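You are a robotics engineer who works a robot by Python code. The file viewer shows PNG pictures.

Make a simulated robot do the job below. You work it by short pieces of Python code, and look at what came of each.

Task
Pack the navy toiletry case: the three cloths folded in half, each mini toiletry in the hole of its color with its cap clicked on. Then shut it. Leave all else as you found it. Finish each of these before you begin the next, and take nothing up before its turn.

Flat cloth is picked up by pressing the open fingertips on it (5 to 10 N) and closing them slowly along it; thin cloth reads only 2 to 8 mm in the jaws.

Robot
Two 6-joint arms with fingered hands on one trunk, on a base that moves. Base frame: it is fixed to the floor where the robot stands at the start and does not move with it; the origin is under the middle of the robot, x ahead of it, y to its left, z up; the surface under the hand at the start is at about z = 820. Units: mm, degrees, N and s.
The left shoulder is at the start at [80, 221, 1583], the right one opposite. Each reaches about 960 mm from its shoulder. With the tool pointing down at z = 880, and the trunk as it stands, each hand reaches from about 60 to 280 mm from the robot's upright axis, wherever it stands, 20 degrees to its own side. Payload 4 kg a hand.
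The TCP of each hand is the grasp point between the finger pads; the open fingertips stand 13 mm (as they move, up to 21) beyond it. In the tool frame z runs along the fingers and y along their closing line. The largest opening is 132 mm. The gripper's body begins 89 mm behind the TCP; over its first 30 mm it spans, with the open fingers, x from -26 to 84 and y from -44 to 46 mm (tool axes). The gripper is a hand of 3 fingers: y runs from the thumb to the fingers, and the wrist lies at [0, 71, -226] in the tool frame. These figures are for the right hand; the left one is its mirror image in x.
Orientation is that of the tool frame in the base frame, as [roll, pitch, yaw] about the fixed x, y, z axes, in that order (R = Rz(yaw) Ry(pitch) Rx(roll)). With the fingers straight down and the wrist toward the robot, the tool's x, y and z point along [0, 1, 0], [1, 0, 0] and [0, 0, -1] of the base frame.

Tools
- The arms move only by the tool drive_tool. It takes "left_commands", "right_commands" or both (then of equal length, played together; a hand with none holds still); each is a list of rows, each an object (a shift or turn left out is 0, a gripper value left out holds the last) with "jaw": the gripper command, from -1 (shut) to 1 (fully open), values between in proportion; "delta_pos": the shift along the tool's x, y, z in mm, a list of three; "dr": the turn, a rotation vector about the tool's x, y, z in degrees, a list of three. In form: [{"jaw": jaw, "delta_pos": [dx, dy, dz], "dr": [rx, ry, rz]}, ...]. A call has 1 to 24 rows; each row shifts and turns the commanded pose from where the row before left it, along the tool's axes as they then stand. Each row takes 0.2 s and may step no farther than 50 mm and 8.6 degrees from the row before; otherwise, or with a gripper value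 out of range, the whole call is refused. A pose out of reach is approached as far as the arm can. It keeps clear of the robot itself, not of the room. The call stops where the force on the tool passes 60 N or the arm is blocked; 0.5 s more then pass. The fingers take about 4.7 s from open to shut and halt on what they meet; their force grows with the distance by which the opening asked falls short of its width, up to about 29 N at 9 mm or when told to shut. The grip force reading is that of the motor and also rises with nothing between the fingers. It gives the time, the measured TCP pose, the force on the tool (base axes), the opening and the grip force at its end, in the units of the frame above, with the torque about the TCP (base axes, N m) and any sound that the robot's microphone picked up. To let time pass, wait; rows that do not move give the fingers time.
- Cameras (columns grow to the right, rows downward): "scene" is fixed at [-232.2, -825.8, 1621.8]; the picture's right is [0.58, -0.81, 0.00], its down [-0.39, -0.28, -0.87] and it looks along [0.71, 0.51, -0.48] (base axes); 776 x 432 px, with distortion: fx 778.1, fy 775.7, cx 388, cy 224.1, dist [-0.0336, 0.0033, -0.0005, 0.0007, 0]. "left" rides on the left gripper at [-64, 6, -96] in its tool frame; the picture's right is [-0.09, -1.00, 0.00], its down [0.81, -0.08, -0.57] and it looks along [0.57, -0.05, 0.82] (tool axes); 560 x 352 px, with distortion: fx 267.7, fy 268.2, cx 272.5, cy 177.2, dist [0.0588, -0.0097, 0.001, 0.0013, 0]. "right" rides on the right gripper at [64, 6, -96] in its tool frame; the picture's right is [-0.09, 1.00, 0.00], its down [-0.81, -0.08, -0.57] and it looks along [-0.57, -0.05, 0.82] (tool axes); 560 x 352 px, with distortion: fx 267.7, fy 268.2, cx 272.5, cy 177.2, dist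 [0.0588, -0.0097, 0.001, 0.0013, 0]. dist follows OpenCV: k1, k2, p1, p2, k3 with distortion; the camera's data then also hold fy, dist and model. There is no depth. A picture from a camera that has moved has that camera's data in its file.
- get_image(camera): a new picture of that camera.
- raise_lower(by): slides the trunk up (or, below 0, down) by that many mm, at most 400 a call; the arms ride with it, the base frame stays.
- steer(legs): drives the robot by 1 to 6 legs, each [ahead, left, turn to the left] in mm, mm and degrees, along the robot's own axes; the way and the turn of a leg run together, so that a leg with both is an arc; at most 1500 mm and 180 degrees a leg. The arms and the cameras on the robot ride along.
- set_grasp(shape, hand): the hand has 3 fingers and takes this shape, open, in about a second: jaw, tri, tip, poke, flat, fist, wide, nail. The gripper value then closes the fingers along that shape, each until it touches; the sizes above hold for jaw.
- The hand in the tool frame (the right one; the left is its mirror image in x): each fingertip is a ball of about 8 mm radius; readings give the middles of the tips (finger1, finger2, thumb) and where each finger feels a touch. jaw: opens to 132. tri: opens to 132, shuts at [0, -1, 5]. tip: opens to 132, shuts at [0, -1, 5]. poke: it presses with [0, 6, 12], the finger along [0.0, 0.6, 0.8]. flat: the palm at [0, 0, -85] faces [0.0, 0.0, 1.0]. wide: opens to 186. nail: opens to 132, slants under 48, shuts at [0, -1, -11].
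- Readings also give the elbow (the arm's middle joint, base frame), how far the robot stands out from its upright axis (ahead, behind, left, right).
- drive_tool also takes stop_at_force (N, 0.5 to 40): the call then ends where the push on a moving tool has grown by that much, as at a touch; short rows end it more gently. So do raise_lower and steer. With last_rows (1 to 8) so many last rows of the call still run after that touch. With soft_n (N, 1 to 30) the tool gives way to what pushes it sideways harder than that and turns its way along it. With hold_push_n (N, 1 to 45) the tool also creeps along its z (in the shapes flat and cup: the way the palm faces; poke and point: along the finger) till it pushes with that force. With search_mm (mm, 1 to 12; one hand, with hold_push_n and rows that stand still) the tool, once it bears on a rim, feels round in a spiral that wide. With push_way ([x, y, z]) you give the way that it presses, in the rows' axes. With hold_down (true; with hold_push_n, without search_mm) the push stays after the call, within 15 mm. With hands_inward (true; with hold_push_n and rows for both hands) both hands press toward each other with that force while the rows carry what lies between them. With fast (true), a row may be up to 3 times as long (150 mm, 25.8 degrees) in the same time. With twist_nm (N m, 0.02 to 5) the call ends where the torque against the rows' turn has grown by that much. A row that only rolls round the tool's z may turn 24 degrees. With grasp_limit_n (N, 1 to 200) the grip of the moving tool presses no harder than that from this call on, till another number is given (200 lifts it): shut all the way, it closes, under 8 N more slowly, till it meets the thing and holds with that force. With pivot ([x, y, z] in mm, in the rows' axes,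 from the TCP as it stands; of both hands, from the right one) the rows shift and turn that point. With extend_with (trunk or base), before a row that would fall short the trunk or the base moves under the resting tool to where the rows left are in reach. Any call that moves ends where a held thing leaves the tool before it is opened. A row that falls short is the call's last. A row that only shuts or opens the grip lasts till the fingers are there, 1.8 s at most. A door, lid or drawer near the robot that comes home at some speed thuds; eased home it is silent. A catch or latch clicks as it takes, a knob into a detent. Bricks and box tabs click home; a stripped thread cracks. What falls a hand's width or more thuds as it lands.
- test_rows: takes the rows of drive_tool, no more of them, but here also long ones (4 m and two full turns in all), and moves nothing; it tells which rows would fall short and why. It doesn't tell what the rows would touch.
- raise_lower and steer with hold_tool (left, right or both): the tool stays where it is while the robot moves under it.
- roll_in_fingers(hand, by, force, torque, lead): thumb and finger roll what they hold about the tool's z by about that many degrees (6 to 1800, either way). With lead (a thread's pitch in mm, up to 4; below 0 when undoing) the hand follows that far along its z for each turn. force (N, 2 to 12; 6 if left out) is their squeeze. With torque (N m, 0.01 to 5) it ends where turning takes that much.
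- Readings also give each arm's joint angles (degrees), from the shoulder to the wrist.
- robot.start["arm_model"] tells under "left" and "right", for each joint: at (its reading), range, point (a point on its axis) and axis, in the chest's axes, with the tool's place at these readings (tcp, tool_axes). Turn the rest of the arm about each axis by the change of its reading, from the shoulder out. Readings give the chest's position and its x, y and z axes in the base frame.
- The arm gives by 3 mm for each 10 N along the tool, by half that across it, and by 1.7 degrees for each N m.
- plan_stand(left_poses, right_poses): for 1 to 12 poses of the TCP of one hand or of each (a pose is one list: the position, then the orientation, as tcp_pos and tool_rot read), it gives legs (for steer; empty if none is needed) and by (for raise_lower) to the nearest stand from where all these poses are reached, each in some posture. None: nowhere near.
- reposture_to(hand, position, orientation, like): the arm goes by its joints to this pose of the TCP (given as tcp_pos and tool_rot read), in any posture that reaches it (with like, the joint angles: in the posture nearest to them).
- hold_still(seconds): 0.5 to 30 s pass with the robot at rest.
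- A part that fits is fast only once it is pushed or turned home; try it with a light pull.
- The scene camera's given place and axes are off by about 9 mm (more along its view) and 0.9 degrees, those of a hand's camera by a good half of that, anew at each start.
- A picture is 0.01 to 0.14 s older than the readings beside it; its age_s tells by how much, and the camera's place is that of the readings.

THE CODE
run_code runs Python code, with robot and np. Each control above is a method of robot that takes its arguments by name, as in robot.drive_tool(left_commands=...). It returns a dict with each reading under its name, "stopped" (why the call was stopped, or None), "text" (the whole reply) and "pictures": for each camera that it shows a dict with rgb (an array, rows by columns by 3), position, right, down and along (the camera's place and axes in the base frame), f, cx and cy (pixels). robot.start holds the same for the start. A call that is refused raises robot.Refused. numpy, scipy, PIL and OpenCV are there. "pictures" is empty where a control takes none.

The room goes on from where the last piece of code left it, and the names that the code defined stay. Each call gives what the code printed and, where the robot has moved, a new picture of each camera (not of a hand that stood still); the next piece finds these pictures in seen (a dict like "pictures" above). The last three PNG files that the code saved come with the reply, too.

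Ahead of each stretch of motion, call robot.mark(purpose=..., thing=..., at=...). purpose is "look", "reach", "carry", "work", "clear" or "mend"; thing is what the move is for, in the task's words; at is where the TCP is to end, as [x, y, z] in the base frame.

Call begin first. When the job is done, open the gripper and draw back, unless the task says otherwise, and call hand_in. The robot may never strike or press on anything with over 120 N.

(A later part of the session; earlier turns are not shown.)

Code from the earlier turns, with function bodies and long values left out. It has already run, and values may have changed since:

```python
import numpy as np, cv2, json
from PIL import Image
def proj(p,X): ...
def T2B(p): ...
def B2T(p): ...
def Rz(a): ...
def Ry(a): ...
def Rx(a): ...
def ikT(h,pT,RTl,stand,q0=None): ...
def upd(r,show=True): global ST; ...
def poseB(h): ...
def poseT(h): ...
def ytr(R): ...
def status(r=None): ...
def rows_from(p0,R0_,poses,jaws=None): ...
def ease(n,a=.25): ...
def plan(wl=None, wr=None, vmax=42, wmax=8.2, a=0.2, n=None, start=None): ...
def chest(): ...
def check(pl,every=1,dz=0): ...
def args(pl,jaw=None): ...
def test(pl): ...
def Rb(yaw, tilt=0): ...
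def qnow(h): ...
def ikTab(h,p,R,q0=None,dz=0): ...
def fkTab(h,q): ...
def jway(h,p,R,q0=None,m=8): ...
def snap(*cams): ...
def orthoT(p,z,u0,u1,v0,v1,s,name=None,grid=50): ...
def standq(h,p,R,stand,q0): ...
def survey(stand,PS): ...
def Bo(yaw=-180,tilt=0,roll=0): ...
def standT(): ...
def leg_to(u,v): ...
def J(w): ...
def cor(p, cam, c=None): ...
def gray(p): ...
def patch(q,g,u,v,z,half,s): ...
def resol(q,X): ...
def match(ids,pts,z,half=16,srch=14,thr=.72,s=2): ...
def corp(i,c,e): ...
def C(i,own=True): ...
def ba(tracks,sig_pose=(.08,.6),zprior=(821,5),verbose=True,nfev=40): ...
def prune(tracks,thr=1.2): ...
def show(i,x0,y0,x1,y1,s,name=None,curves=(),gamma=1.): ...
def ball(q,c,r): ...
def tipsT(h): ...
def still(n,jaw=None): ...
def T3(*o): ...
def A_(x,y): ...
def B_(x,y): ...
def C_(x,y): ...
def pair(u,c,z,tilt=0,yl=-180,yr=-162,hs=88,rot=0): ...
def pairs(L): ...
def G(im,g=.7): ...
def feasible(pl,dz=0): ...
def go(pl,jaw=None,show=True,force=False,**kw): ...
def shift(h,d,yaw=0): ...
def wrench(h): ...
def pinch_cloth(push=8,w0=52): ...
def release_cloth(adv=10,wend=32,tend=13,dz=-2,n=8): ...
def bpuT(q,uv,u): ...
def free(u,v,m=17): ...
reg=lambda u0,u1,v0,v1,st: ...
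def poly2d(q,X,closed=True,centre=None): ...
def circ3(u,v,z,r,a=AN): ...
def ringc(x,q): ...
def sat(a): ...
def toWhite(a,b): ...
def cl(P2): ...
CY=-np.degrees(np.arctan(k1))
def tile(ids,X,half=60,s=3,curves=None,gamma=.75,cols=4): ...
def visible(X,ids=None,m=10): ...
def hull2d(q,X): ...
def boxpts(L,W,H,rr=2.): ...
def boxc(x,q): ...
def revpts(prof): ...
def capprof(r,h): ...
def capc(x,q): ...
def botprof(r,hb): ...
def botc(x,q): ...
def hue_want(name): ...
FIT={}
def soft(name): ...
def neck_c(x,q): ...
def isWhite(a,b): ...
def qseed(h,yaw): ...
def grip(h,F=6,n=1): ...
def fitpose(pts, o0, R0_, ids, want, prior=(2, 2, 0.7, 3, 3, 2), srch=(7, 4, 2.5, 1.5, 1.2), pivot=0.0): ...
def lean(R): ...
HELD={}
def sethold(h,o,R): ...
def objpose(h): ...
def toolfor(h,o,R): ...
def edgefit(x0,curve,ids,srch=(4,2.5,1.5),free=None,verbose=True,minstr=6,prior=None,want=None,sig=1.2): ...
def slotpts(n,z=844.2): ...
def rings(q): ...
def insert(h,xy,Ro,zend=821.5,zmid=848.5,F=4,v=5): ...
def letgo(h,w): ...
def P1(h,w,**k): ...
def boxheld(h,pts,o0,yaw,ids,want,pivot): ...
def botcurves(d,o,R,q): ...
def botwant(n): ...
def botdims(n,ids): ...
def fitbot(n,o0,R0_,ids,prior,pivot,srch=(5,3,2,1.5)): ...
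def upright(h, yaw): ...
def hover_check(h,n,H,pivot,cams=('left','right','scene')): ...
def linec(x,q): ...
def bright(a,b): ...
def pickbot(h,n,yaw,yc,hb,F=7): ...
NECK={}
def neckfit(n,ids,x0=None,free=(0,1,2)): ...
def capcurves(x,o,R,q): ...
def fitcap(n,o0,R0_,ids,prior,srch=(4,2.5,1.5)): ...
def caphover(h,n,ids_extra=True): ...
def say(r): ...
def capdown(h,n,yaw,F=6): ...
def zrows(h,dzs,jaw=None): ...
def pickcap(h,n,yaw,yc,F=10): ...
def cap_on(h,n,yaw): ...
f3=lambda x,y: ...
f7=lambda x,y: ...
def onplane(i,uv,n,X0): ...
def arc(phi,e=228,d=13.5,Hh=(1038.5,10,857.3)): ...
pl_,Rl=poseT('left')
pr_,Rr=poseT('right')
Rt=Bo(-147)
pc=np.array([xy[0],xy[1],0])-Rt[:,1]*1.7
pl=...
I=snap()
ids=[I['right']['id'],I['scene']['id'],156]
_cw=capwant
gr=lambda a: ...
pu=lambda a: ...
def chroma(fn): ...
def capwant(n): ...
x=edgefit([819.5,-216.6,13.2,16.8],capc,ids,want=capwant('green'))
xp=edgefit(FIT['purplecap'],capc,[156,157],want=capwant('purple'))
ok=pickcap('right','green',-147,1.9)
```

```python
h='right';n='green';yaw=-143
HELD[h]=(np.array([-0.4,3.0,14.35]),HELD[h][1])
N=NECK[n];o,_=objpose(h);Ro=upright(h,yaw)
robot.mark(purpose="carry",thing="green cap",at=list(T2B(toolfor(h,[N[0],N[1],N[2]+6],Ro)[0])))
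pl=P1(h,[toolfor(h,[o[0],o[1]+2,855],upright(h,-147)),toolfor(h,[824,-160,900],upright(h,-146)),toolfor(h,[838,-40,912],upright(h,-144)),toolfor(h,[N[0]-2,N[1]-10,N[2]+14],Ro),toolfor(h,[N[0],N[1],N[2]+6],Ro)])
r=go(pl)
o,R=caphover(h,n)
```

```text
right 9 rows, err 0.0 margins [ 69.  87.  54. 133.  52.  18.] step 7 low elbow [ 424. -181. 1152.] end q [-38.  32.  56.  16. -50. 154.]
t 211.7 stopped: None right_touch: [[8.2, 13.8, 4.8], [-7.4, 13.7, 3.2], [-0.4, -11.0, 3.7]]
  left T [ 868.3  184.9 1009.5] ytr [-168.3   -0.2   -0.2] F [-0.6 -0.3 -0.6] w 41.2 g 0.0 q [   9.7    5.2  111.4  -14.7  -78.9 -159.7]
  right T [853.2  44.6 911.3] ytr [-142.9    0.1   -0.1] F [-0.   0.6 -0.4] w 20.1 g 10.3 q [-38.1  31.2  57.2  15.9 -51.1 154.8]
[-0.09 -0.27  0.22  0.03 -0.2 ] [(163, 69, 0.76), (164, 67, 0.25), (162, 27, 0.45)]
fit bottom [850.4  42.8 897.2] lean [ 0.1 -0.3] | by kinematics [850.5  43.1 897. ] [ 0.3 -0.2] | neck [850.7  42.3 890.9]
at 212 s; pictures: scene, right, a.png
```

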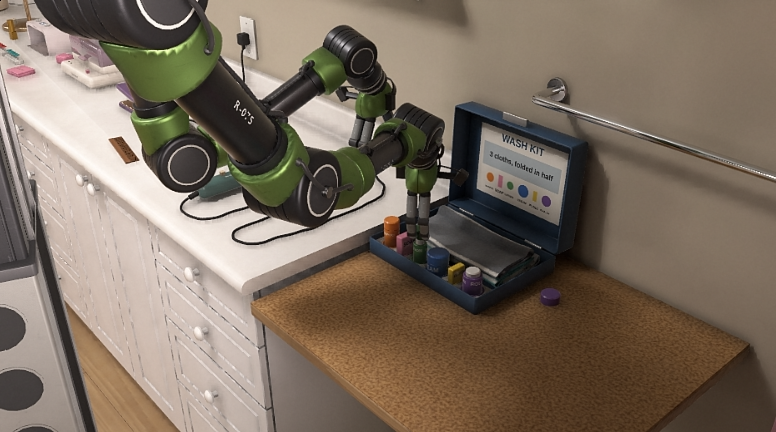

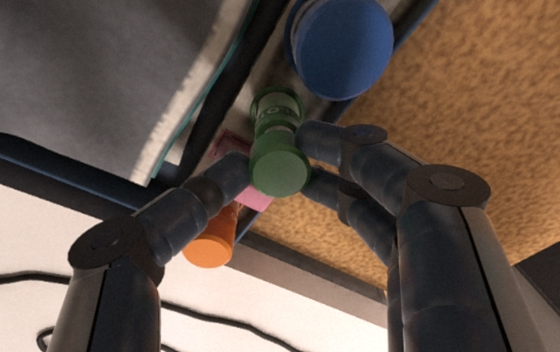

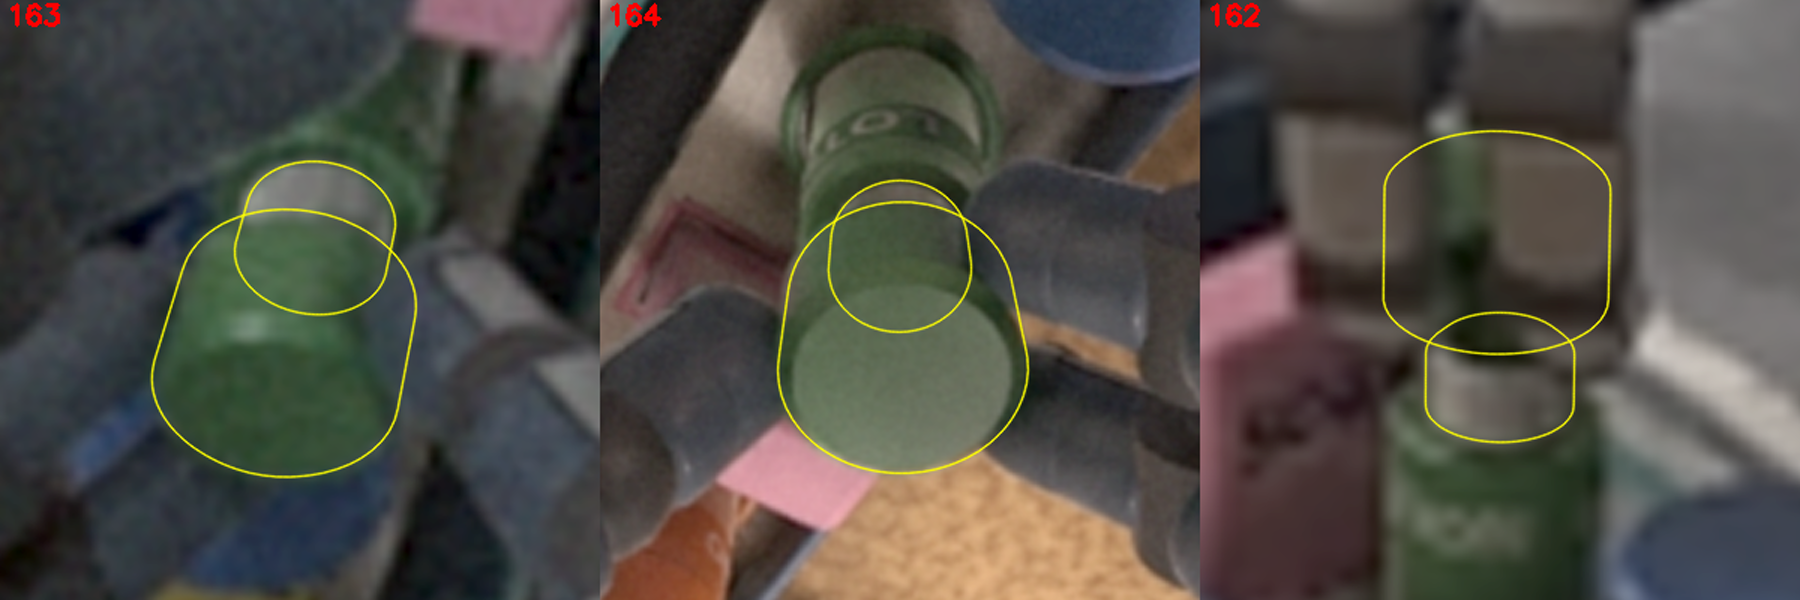

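```python
sethold(h,(o+objpose(h)[0])/2,objpose(h)[1])
z0=cap_on(h,n,yaw)
```

```text
object bottom [850.48  42.94 897.06] lean [ 0.26 -0.23] yaw 4.1 in tool [-0.31  3.1  14.24]
  right 7 rows, err 0.0 margins [ 69.  92.  50. 147.  65.  18.] step 2 low elbow [ 472. -100. 1188.] end q [-38.  32.  52.  17. -47. 153.]
t 213.4 stopped: None right_touch: [[7.7, 14.0, 4.6], [-7.9, 14.8, 4.3], [-0.3, -10.9, 2.7]]
  left T [ 868.   185.  1009.8] ytr [-168.3   -0.2   -0.2] F [-0.7 -0.4 -0.3] w 41.2 g 0.0 q [   9.7    5.2  111.4  -14.7  -78.9 -159.7]
  right T [854.2  44.3 896.6] ytr [-142.9   -0.1    0.4] F [-1.   1.1  4.3] w 20.5 g 10.7 q [-38.2  31.8  53.7  16.2 -48.  153.8]
  !! right off target by [0.8 0.3 2.5]
cap bottom [851.6  42.6 882.4] depth 8.5
['right_touch: [[7.7, 14.0, 4.6], [-7.9, 14.8, 4.3], [-0.3, -10.9, 2.7]]']
t 214.7 stopped: None right_touch: [[7.9, 13.5, 3.0], [-8.1, 13.9, 4.1], [-0.6, -9.7, 2.4]] heard: snap
  left T [ 867.3  184.9 1010.1] ytr [-168.3   -0.2   -0.2] F [-0.5 -0.3 -0.3] w 41.2 g 0.1 q [   9.7    5.3  111.2  -14.7  -78.8 -159.7]
  right T [854.9  44.4 892.9] ytr [-143.    -0.2    0.4] F [-2.8  0.6 15.5] w 21.8 g 17.7 q [-38.1  32.4  51.8  16.6 -46.7 153.2]
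depth 12.2 snap
t 216.0 stopped: None right_touch: [[7.9, 13.4, 3.8], [-8.0, 13.8, 4.0], [-0.6, -9.4, 1.8]]
  left T [ 868.3  185.1 1009.7] ytr [-168.3   -0.2   -0.2] F [-0.4 -0.4  0.1] w 41.2 g 0.1 q [   9.7    5.2  111.5  -14.7  -79.  -159.8]
  right T [854.1  43.8 898.4] ytr [-142.9    0.     0.4] F [ 0.4  1.  -0.9] w 21.4 g 17.7 q [-38.2  31.6  54.3  16.1 -48.5 153.9]
lifted by 1.7999999999999545
at 216 s; pictures: scene, right, a.png
```

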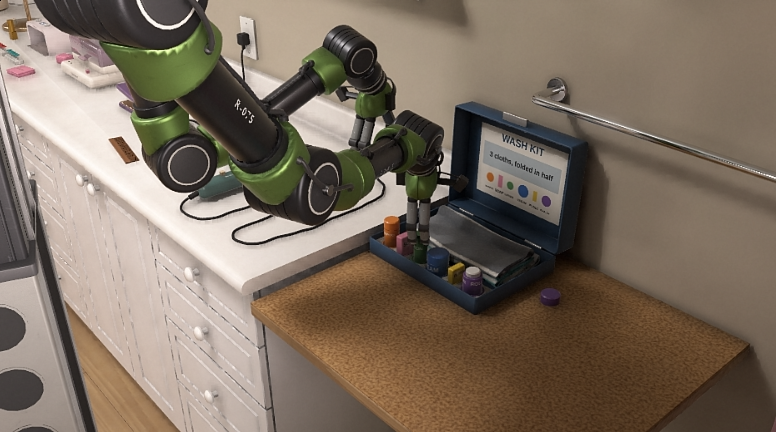

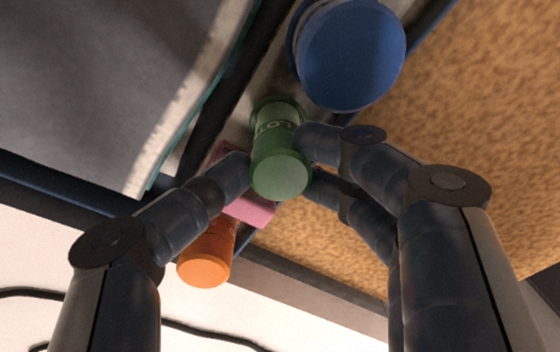

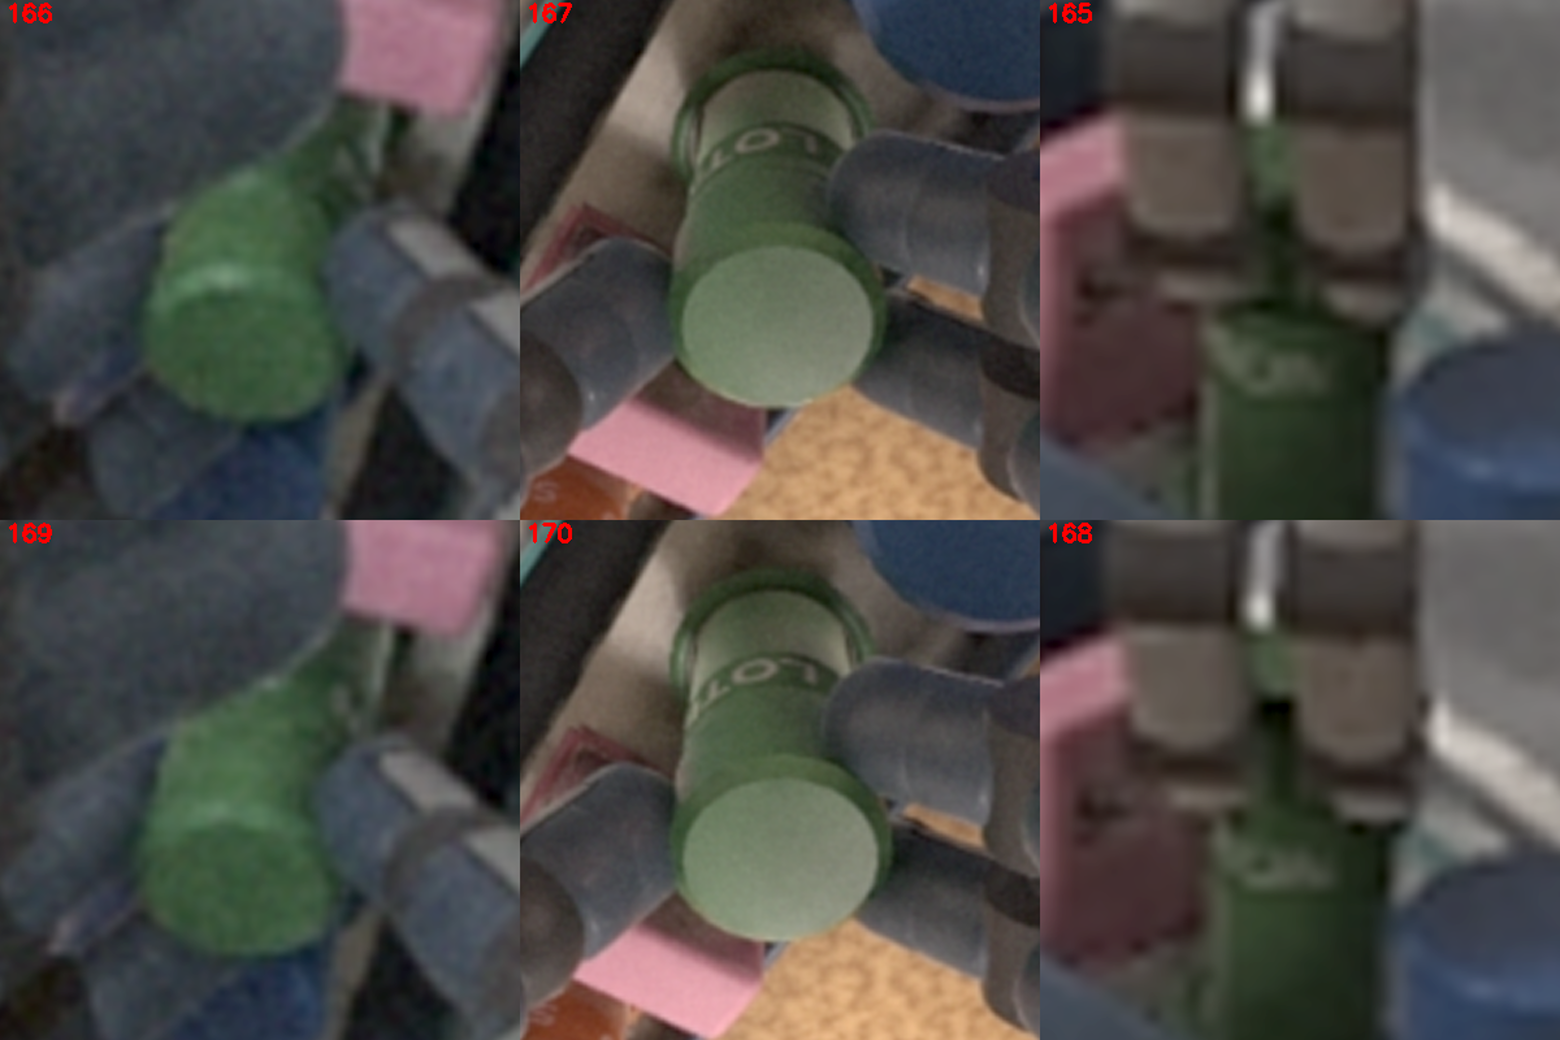

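```python
r=upd(robot.drive_tool(right_commands=zrows('right',[-1.5,-1.5])))
p,Rr=poseT('right')
robot.mark(purpose="clear",thing="green cap",at=list(T2B(p+[0,0,36])))
letgo('right',39)
xy=FIT['purplecap'][:2];Rt=Bo(-168);pc=np.array([xy[0],xy[1],0])-Rt[:,1]*2.3
p,Rr=poseT('right')
pl=P1('right',[(p+[0,0,34],Rr),([875,-30,955],Bo(-150)),(pc+[0,0,965],Rt)])
print(feasible(pl))
for z in(873,835):print(ikTab('right',pc+[0,0,z],Rt,dz=-92))
print(ikTab('right',[847,-97,895],Bo(-158),dz=-92))
```

```text
t 217.3 stopped: None right_touch: [[7.8, 14.2, 4.3], [-7.7, 14.0, 3.4], [-1.3, -10.2, 2.4]]
  left T [ 868.3  185.1 1009.6] ytr [-168.3   -0.2   -0.2] F [-0.3 -0.3  0. ] w 41.2 g 0.0 q [   9.7    5.2  111.4  -14.7  -78.9 -159.8]
  right T [853.6  43.6 895.7] ytr [-142.9    0.     0.4] F [0.5 0.9 0. ] w 21.4 g 18.2 q [-38.2  31.6  53.9  16.2 -48.1 153.7]
open 39.9 [0.6 0.7 0.2] None []
  right 9 rows, err 0.0 margins [ 69.  79.  40. 148.  57.  13.] step 7 low elbow [ 471. -118. 1184.] end q [-17.  45.  42.  13. -49. 159.]
True
(array([-16.9,  44.7,  42.1,  13.4, -48.6, 159.1]), np.float64(3.4969337112936345e-13))
(array([-16.9,  48.3,  28.6,  16. , -39.1, 155.5]), np.float64(5.318532096236947e-13))
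(array([-25.2,  24.4,  80.4,  12. , -66.6, 161.9]), np.float64(2.7858908536627803e-10))
at 219 s; pictures: scene, right
```

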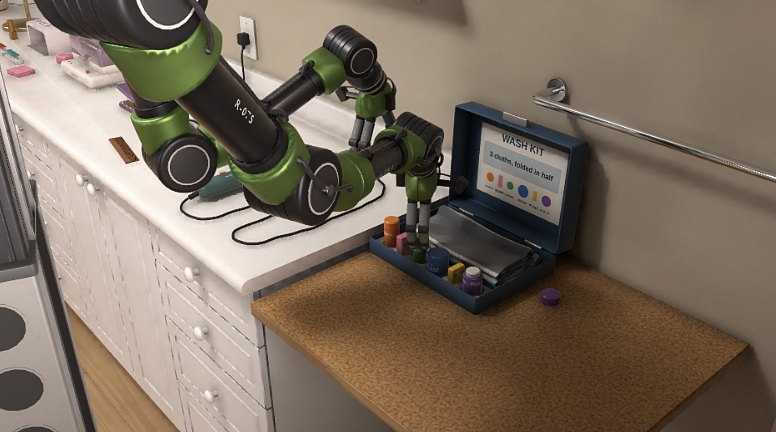

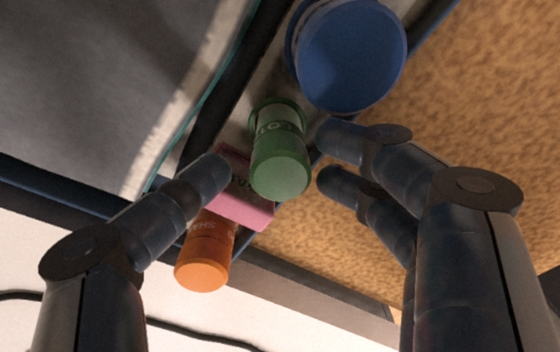

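```python
robot.mark(purpose="reach",thing="purple cap",at=list(T2B(pc+[0,0,873])))
for i,rw in enumerate(pl['right']['rows']):
    if i>=3: rw['jaw']=J(49)
assert feasible(pl)
r=upd(robot.drive_tool(right_commands=pl['right']['rows']))
ia=snap('right')['right']['id']
e=poseT('right')[0]-(pc+[0,0,965]);print(e)
assert np.linalg.norm(e)<4
r=upd(robot.raise_lower(by=-92,hold_tool='left'))
print(B2T(chest()[0]))
I=snap();ids=[I['right']['id'],I['scene']['id'],ia]
x=edgefit(FIT['purplecap'],capc,[ids[0],ids[2]],want=capwant('purple'))
Image.fromarray(tile(ids,[*x[:2],828],30,curves=lambda q:[cl(capc(x,q)[0])],cols=3)).save('a.png')
```

```text
right 9 rows, err 0.0 margins [ 69.  79.  40. 148.  57.  13.] step 7 low elbow [ 471. -118. 1184.] end q [-17.  45.  42.  13. -49. 159.]
t 221.0 stopped: None
  left T [ 868.   184.9 1009.7] ytr [-168.3   -0.2   -0.2] F [-0.  -0.3 -0.6] w 41.2 g 0.0 q [   9.8    5.1  111.6  -14.6  -79.  -159.8]
  right T [ 950.6 -192.9  965.6] ytr [-168.1   -0.1    0.1] F [-0.2  1.5 -0.2] w 48.5 g 0.1 q [-17.1  43.1  45.6  12.6 -50.  160. ]
[-0.7 -0.6  0.6]
t 223.0 stopped: None
  left T [ 868.1  185.4 1010.1] ytr [-168.3   -0.2   -0.2] F [-0.6 -0.6  0.2] w 41.2 g 0.1 q [   9.8   11.8  120.2  -14.3  -93.7 -163.7]
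  right T [ 951.3 -193.3  874. ] ytr [-168.1   -0.1    0.2] F [ 0.2  0.3 -0.6] w 48.5 g 0.1 q [-17.1  43.3  45.2  12.6 -49.9 160. ]
[ 259.8   63.3 1395.5]
[ 948.66 -192.69   18.08   15.3 ] [(174, 115, 0.29), (171, 107, 0.26)]
at 223 s; pictures: scene, right, a.png
```

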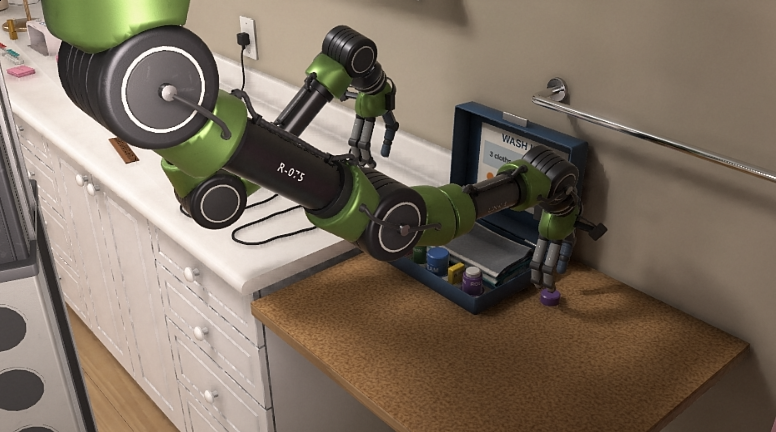

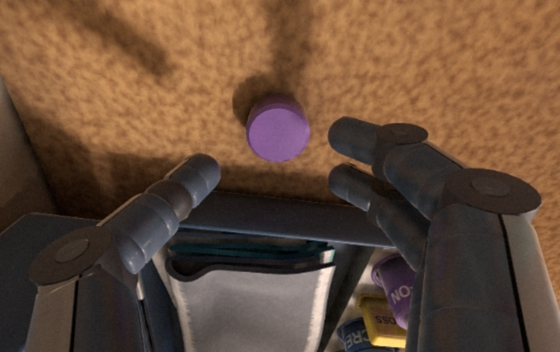

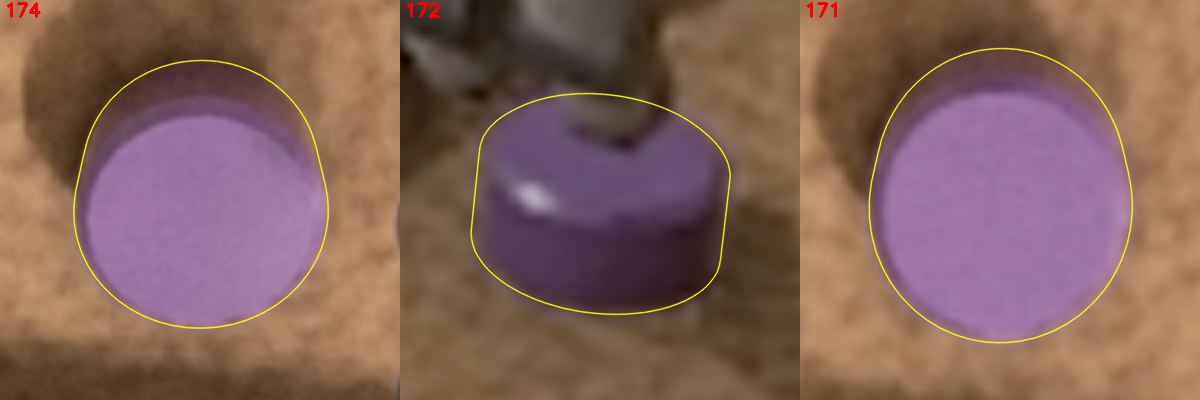

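```python
FIT['purplecap']=np.array([948.7,-192.7,17.95,15.7])
robot.mark(purpose="reach",thing="purple cap",at=list(T2B([951,-192,835])))
ok=pickcap('right','purple',-168,2.2);print(ok)
```

```text
right 3 rows, err 0.0 margins [ 90.  76.  27. 148.  69.  13.] step 6 low elbow [ 545. -186. 1158.] end q [-17.  48.  29.  16. -39. 156.]
t 224.8 stopped: None right_touch: [-, -, [0.7, -37.0, 13.6]]
  left T [ 868.   185.2 1009.7] ytr [-168.3   -0.2   -0.2] F [-0.4 -0.4  0. ] w 41.2 g 0.0 q [   9.8   11.9  120.1  -14.3  -93.7 -163.6]
  right T [ 950.5 -192.   834.7] ytr [-168.2    0.1   -0.2] F [ 0.2 -0.7  3.1] w 49.8 g 0.1 q [-17.1  46.4  32.7  15.  -41.  157. ]
[-0.23 -0.15  0.02  0.01 -0.01] [(175, 109, 0.46)]
before grip [ 948.5 -192.9  820.3]
t 226.6 stopped: None right_touch: [[8.9, 14.9, 3.5], [-8.2, 14.1, 5.0], [-0.2, -19.3, 4.8]]
  left T [ 868.2  185.3 1009.6] ytr [-168.3   -0.2   -0.2] F [-0.4 -0.5  0. ] w 41.2 g 0.0 q [   9.8   11.8  120.1  -14.4  -93.7 -163.6]
  right T [ 950.3 -191.3  834.3] ytr [-168.1    0.1   -0.2] F [1.  1.1 2.5] w 30.4 g 10.1 q [-17.2  46.4  32.6  15.  -41.  157. ]
[[11.9, 20.2, 5.7], [-12.6, 19.0, 5.6], [-0.1, -24.6, 3.3]] ['right_touch: [[8.9, 14.9, 3.5], [-8.2, 14.1, 5.0], [-0.2, -19.3, 4.8]]']
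[ 2.19  0.58  0.09  0.13 -0.13] [(176, 86, 0.67)]
object bottom [ 950.69 -192.24  820.51] lean [-0.13 -0.13] yaw -0.0 in tool [ 1.09 -0.2  13.79]
True
at 227 s; pictures: scene, right, b.png
```

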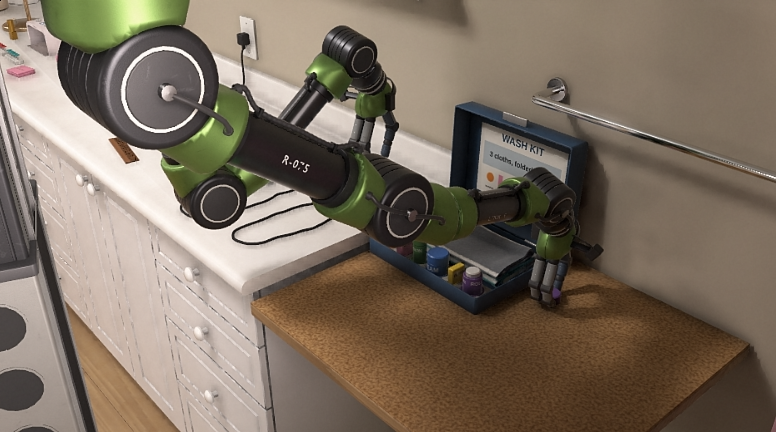

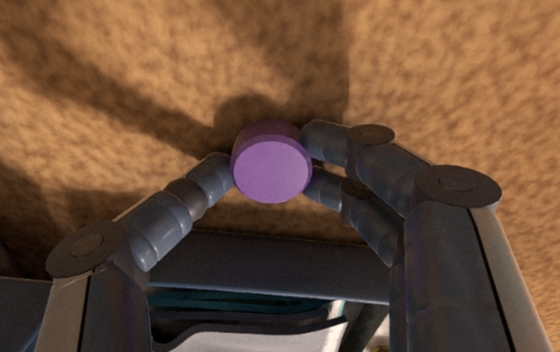

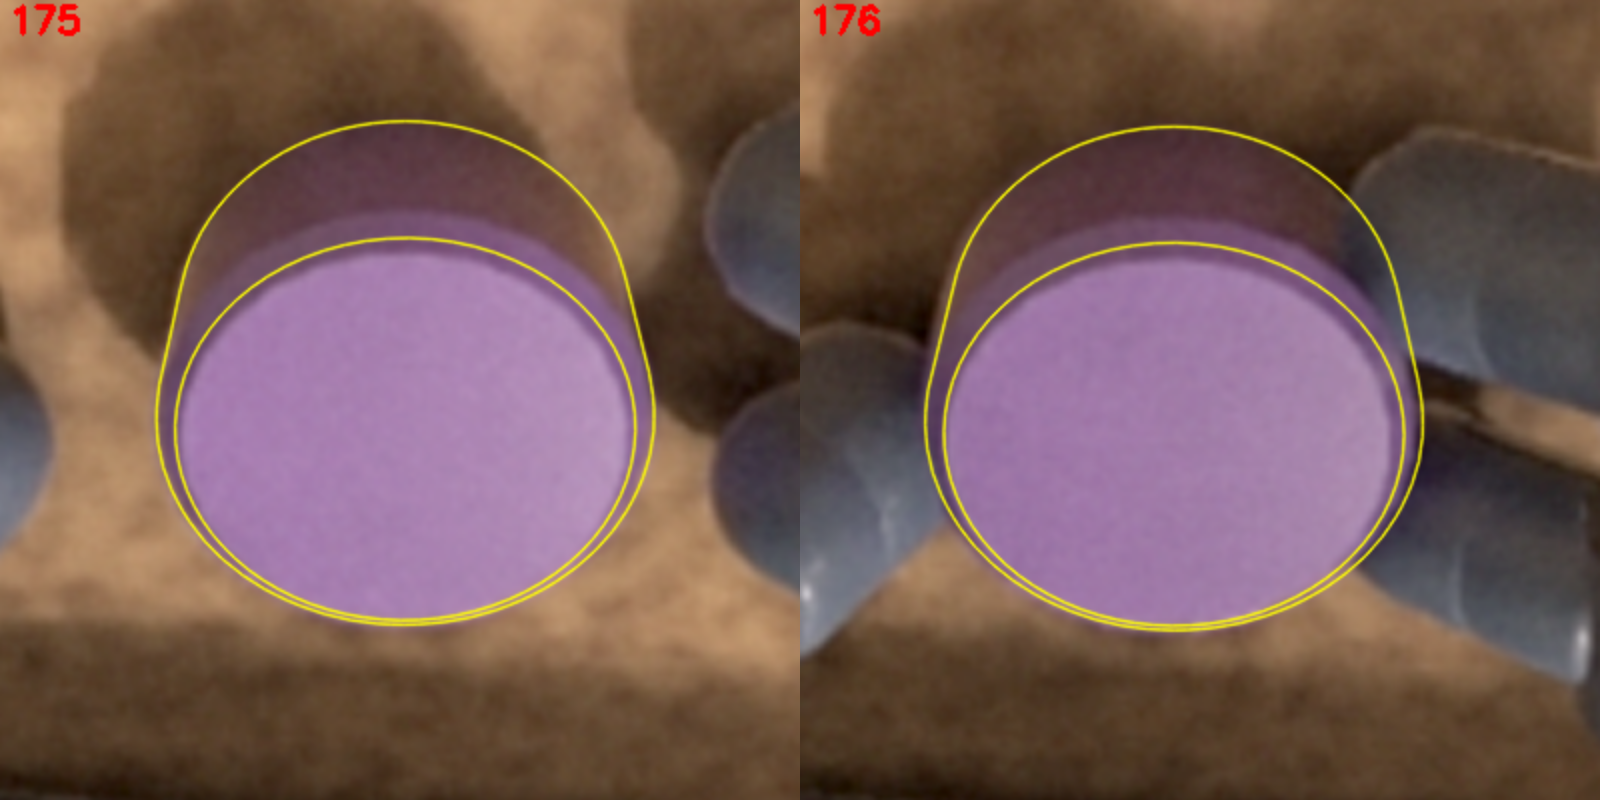

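```python
h='right';n='purple';yaw=-155
HELD[h]=(np.array([0.7,-0.9,13.6]),HELD[h][1])
N=NECK[n];o,_=objpose(h);Ro=upright(h,yaw)
robot.mark(purpose="carry",thing="purple cap",at=list(T2B(toolfor(h,[N[0],N[1],N[2]+6],Ro)[0])))
pl=P1(h,[toolfor(h,[o[0]-2,o[1],850],upright(h,-167)),toolfor(h,[915,-165,895],upright(h,-163)),toolfor(h,[N[0]+10,N[1]-9,N[2]+14],Ro),toolfor(h,[N[0],N[1],N[2]+6],Ro)],vmax=36)
r=go(pl)
o,R=caphover(h,n)
```

```text
right 6 rows, err 0.0 margins [ 82.  79.  36. 149.  46.  13.] step 14 low elbow [ 443. -154. 1071.] end q [-25.  25.  82.  14. -69. 159.]
t 229.2 stopped: None right_touch: [[8.5, 15.0, 3.9], [-8.5, 13.6, 4.1], [0.0, -17.9, 4.0]]
  left T [ 868.3  185.3 1009.5] ytr [-168.3   -0.2   -0.2] F [-0.2 -0.7 -0.1] w 41.2 g 0.0 q [   9.8   11.9  120.   -14.4  -93.6 -163.6]
  right T [843.8 -97.1 905.6] ytr [-155.1    0.4    0. ] F [-0.   0.9 -0.2] w 28.4 g 9.8 q [-25.3  24.2  82.9  13.5 -69.5 159.6]
[-0.15 -1.16  0.05 -0.62  0.04] [(178, 98, 0.31), (179, 63, 0.46), (177, 73, 0.89)]
fit bottom [844.6 -98.6 892. ] lean [0.1 0.8] | by kinematics [844.8 -97.4 892. ] [0.1 0.1] | neck [845.2 -97.2 886.2]
at 229 s; pictures: scene, right, a.png
```

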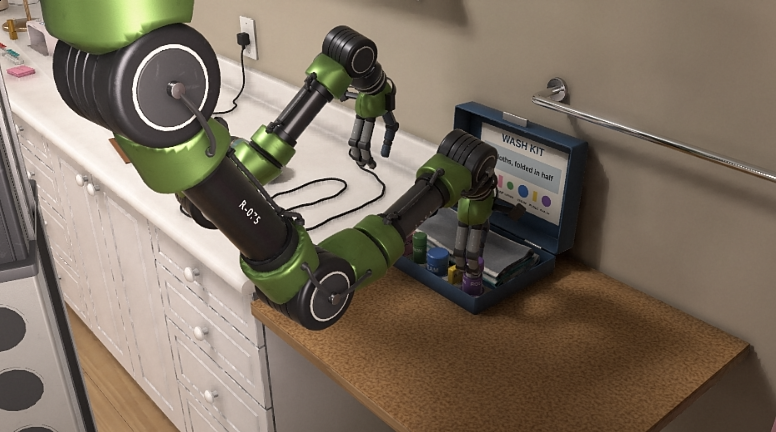

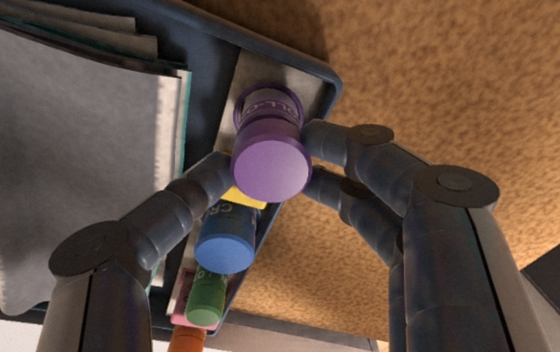

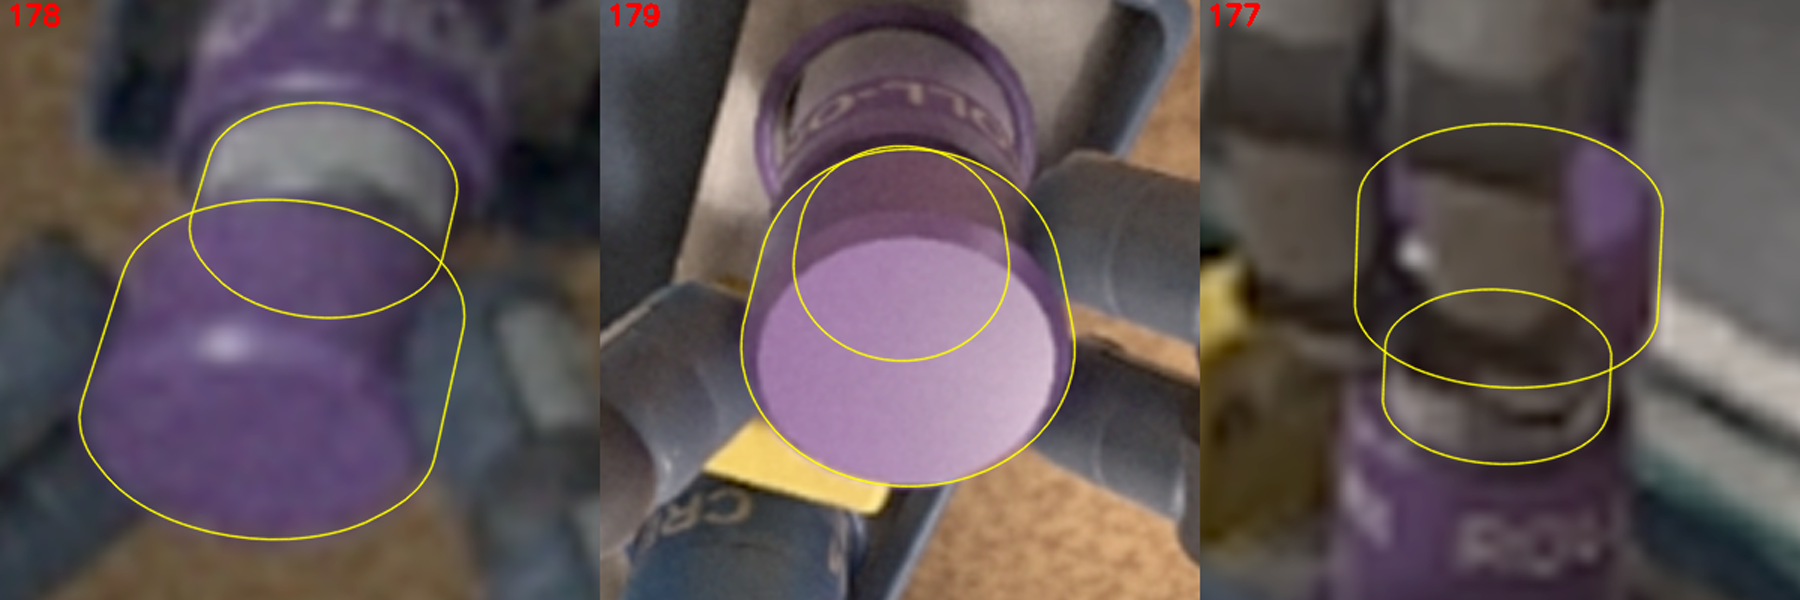

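```python
sethold(h,(o+objpose(h)[0])/2,objpose(h)[1])
z0=cap_on(h,n,yaw)
```

```text
object bottom [844.73 -98.   892.02] lean [0.09 0.15] yaw 13.0 in tool [ 1.24 -0.56 13.58]
  right 7 rows, err 0.0 margins [ 82.  90.  65. 150.  46.  13.] step 1 low elbow [ 441. -154. 1070.] end q [-25.  24.  80.  14. -67. 158.]
t 231.4 stopped: stopped in row 7 (right hand): the force on the tool changed by as much as was asked; the commanded pose now lies on the row's line, as far along as the tool got right_touch: [[8.6, 14.7, 2.0], [-8.7, 14.2, 2.8], [-0.2, -19.1, 4.0]]
  left T [ 868.5  185.4 1009.4] ytr [-168.3   -0.2   -0.2] F [-0.3 -0.4  0. ] w 41.2 g 0.0 q [   9.8   11.9  119.9  -14.4  -93.6 -163.6]
  right T [844.7 -96.3 893.1] ytr [-154.6    0.3    0. ] F [0.9 1.6 1.9] w 28.7 g 10.2 q [-25.3  24.   81.   14.  -67.7 158.6]
  !! right off target by [ 0.5 -0.   4.3]
cap bottom [845.7 -97.2 879.5] depth 6.7
['right_touch: [[8.6, 14.7, 2.0], [-8.7, 14.2, 2.8], [-0.2, -19.1, 4.0]]', "stopped in row 7 (right hand): the force on the tool changed by as much as was asked; the commanded pose now lies on the row's line, as far along as the tool got"]
t 232.8 stopped: None right_touch: [[9.4, 14.2, 3.2], [-7.8, 12.9, 3.1], [-1.1, -17.5, 3.2]] heard: snap
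  left T [ 867.2  185.5 1009.9] ytr [-168.3   -0.2   -0.2] F [-0.1 -0.3  0. ] w 41.2 g 0.0 q [   9.8   11.9  119.7  -14.4  -93.5 -163.6]
  right T [845.4 -95.7 889. ] ytr [-154.7   -0.1    0.1] F [-1.3  1.3 16.5] w 30.0 g 17.7 q [-25.3  24.1  80.   14.1 -66.4 158.3]
depth 10.8 snap
t 233.9 stopped: None right_touch: [[9.2, 15.2, 2.5], [-9.7, 14.0, 2.5], [0.4, -18.3, 3.1]]
  left T [ 868.2  185.4 1009.8] ytr [-168.3   -0.2   -0.2] F [-0.7 -0.6  0.5] w 41.2 g 0.1 q [   9.8   11.9  120.   -14.4  -93.7 -163.6]
  right T [844.3 -96.5 894.1] ytr [-154.7   -0.     0.1] F [ 0.4  1.1 -1.4] w 29.7 g 18.1 q [-25.3  23.7  81.6  14.  -67.5 158.6]
lifted by 1.0
at 234 s; pictures: scene, right, a.png
```

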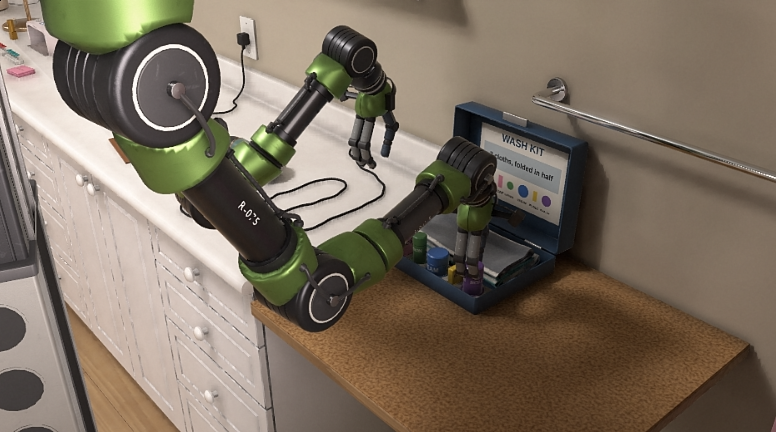

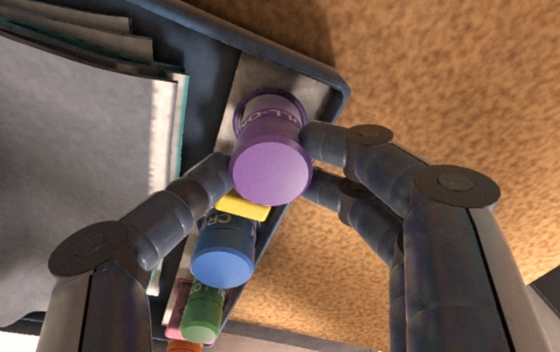

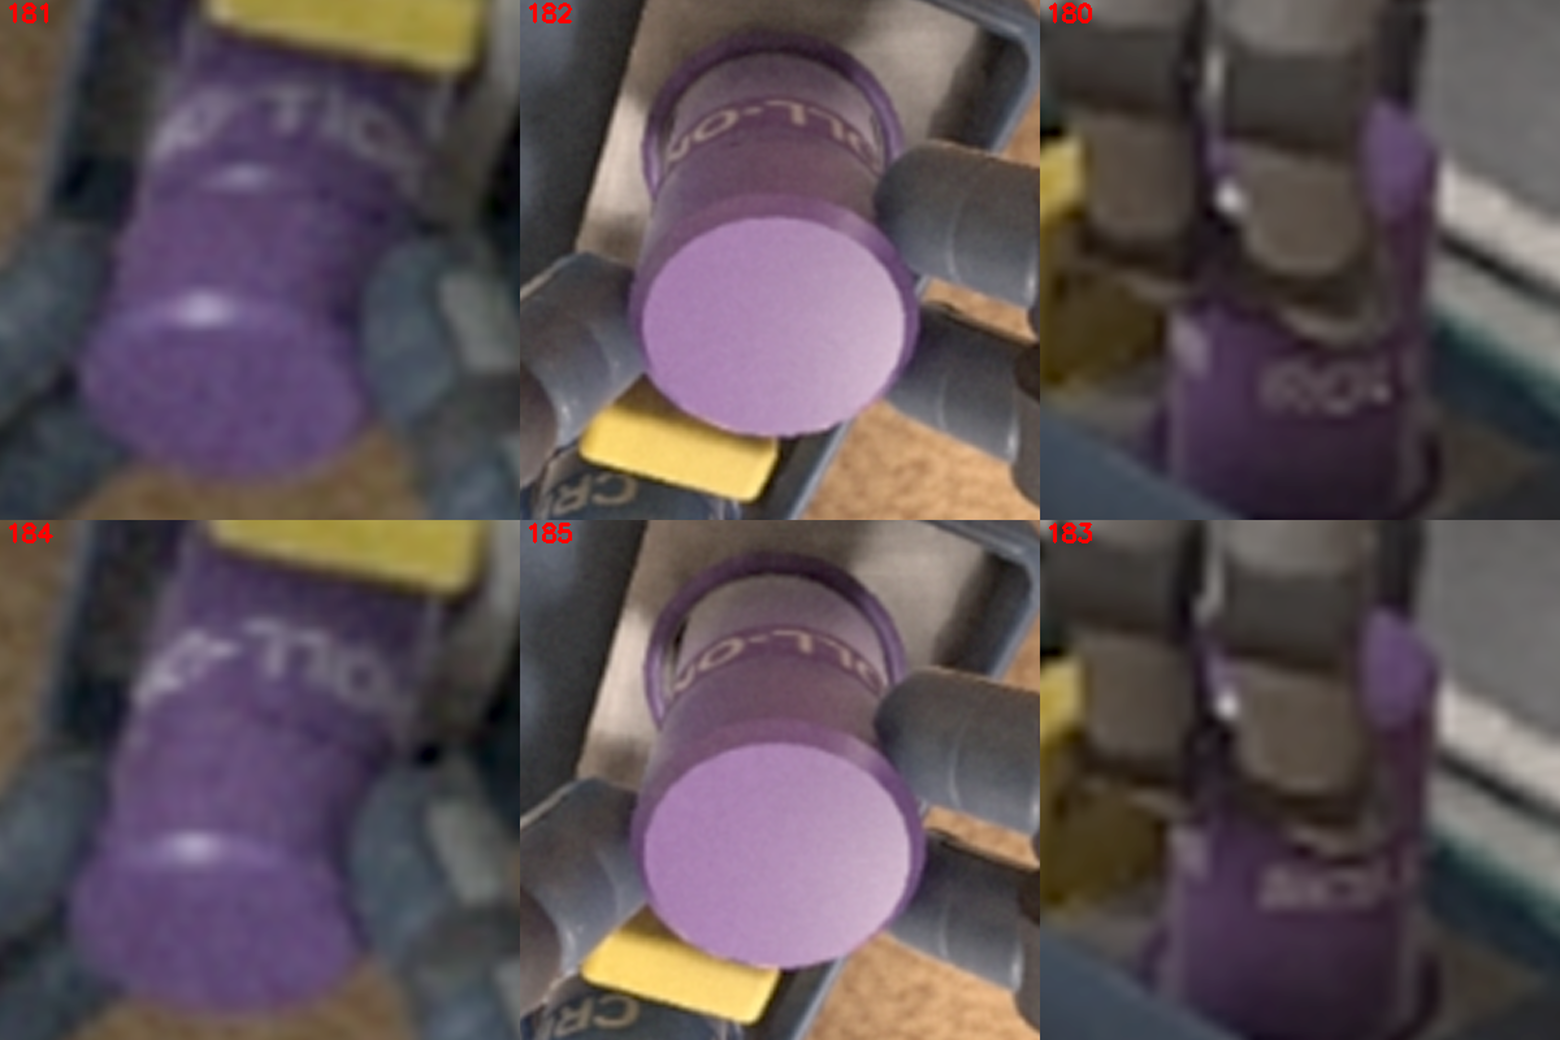

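```python
r=upd(robot.drive_tool(right_commands=zrows('right',[-1.5,-1.5])))
p,Rr=poseT('right')
robot.mark(purpose="clear",thing="purple cap",at=list(T2B([815,-270,975])))
letgo('right',46)
show(4,280,255,345,335,12,'a.png');show(3,345,45,395,120,12,'b.png')
```

```text
t 234.8 stopped: None right_touch: [[9.2, 15.7, 2.9], [-8.4, 14.3, 3.7], [-0.7, -18.4, 3.4]]
  left T [ 868.3  185.4 1009.6] ytr [-168.3   -0.2   -0.2] F [-0.8 -0.4  0.1] w 41.2 g 0.0 q [   9.8   11.9  120.   -14.4  -93.7 -163.6]
  right T [844.5 -96.2 891.7] ytr [-154.6   -0.     0.1] F [ 0.7  1.1 -0.7] w 29.7 g 17.4 q [-25.3  23.7  81.2  14.  -67.2 158.5]
open 46.2 [ 0.5  0.8 -0.1] None []
at 236 s; pictures: scene, right, a.png, b.png
```

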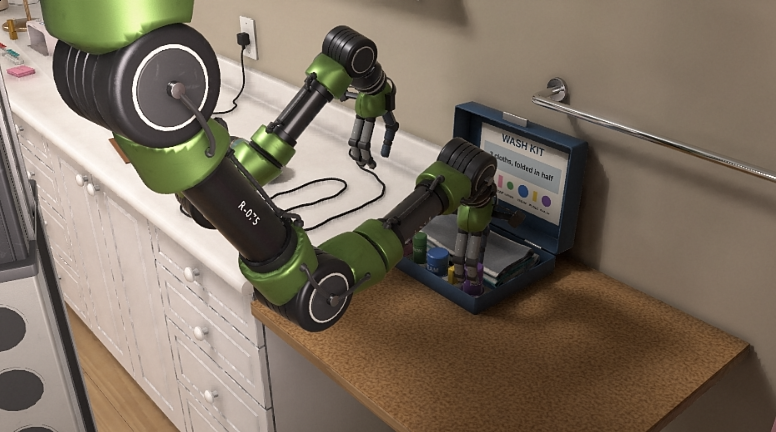

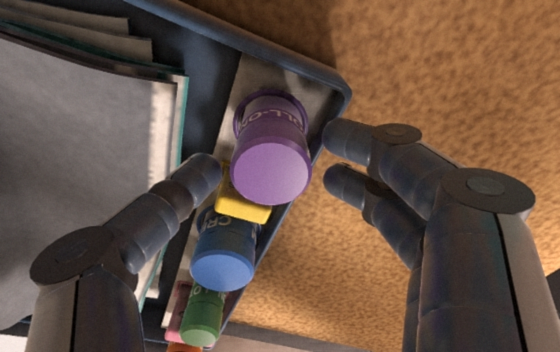

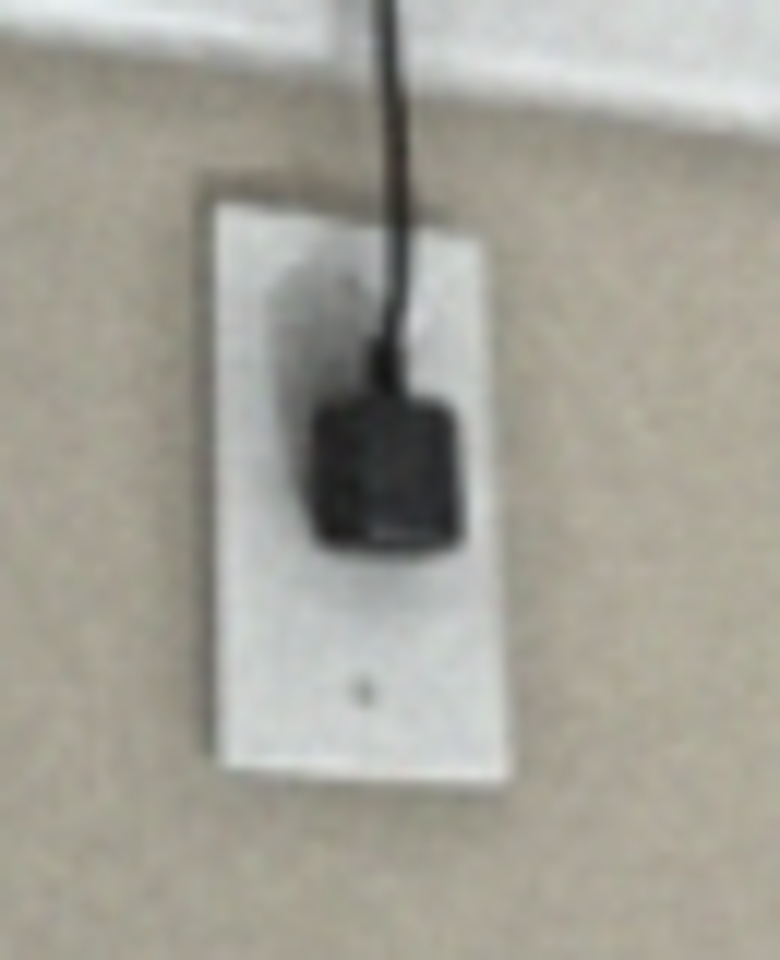

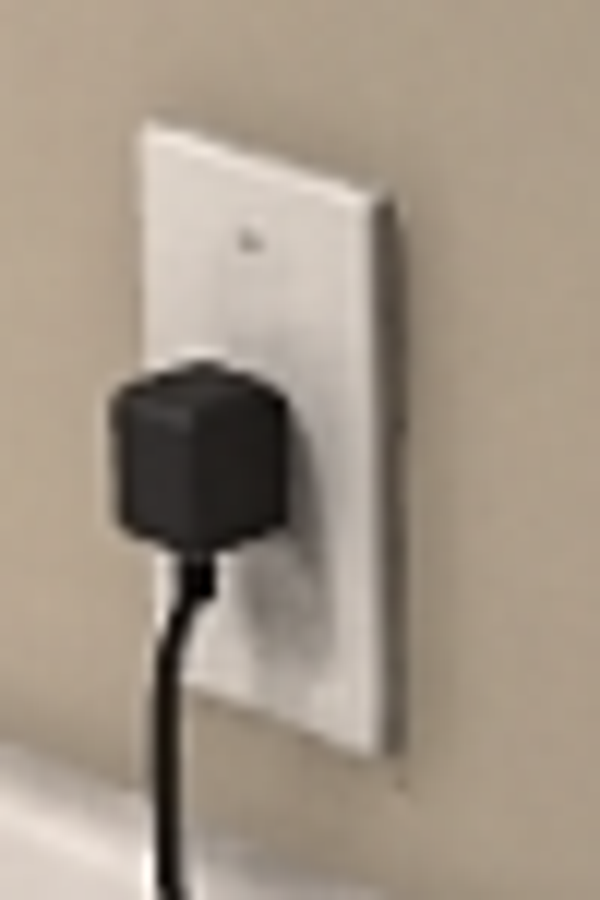

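```python
g4=lambda x,y:((x+.5)/12-.5+280,(y+.5)/12-.5+255);g3=lambda x,y:((x+.5)/12-.5+345,(y+.5)/12-.5+45)
T3((4,g4(362,690)),(3,g3(250,240)));T3((4,g4(222,768)),(3,g3(375,200)));T3((4,g4(218,205)),(3,g3(378,755)));T3((4,g4(512,782)),(3,g3(145,122)))
I=snap();print({c:I[c]['id'] for c in I})
# lid model: x=[hinge u, hinge v, hinge z, yaw, phi, length, depth, halfwidth, tab e, tab d0, tab d1, tab halfwidth]
def lidT(x,phi=None):
    ph=np.radians(x[4] if phi is None else phi);s,c=np.sin(ph),np.cos(ph)
    M=Rz(x[3])@np.array([[-s,0,c],[0,1,0],[c,0,s]]).T   # columns: e (along), v, d (depth)
    return np.array(x[:3]),M
def lidlines(x,phi=None):
    H_,M=lidT(x,phi);L_,D,Wd=x[5:8];te,d0,d1,tw=x[8:12];f=lambda P:np.array(P,float)@M.T+H_
    rim=f([[0,-Wd,0],[L_,-Wd,0],[L_,Wd,0],[0,Wd,0],[0,-Wd,0]]);top=f([[0,-Wd,D],[L_,-Wd,D],[L_,Wd,D],[0,Wd,D]])
    ed=[f([[a,b,0],[a,b,D]]) for a in(0,L_) for b in(-Wd,Wd)]
    tab=[f([[L_,-tw,d],[te,-tw,d],[te,tw,d],[L_,tw,d]]) for d in(d0,d1)]
    return [rim,top]+ed+tab
def dens(P,n=12): return np.vstack([np.linspace(a,b,n) for a,b in zip(P[:-1],P[1:])])
LID=np.array([1041,8.5,857,CY,-2.6,218,48,146,233.5,10.5,15.5,29])
cvl=lambda i,x,phi=None:[proj(C(i),dens(P)) for P in lidlines(x,phi)]
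show(157,440,90,600,280,7,'a.png',curves=cvl(157,LID),gamma=.7)
show(158,280,130,560,352,5,'b.png',curves=cvl(158,LID),gamma=.6)
```

```text
[1110.   491.1 1071.2] [0.4 0.4]
[1112.9  457.9 1086.9] [0.8 0.8]
[1112.2  458.6  972.6] [0.4 0.4]
[1115.9  529.4 1085.9] [0.1 0.1]
{'scene': 186, 'left': 187, 'right': 188}
at 236 s; pictures: a.png, b.png
```

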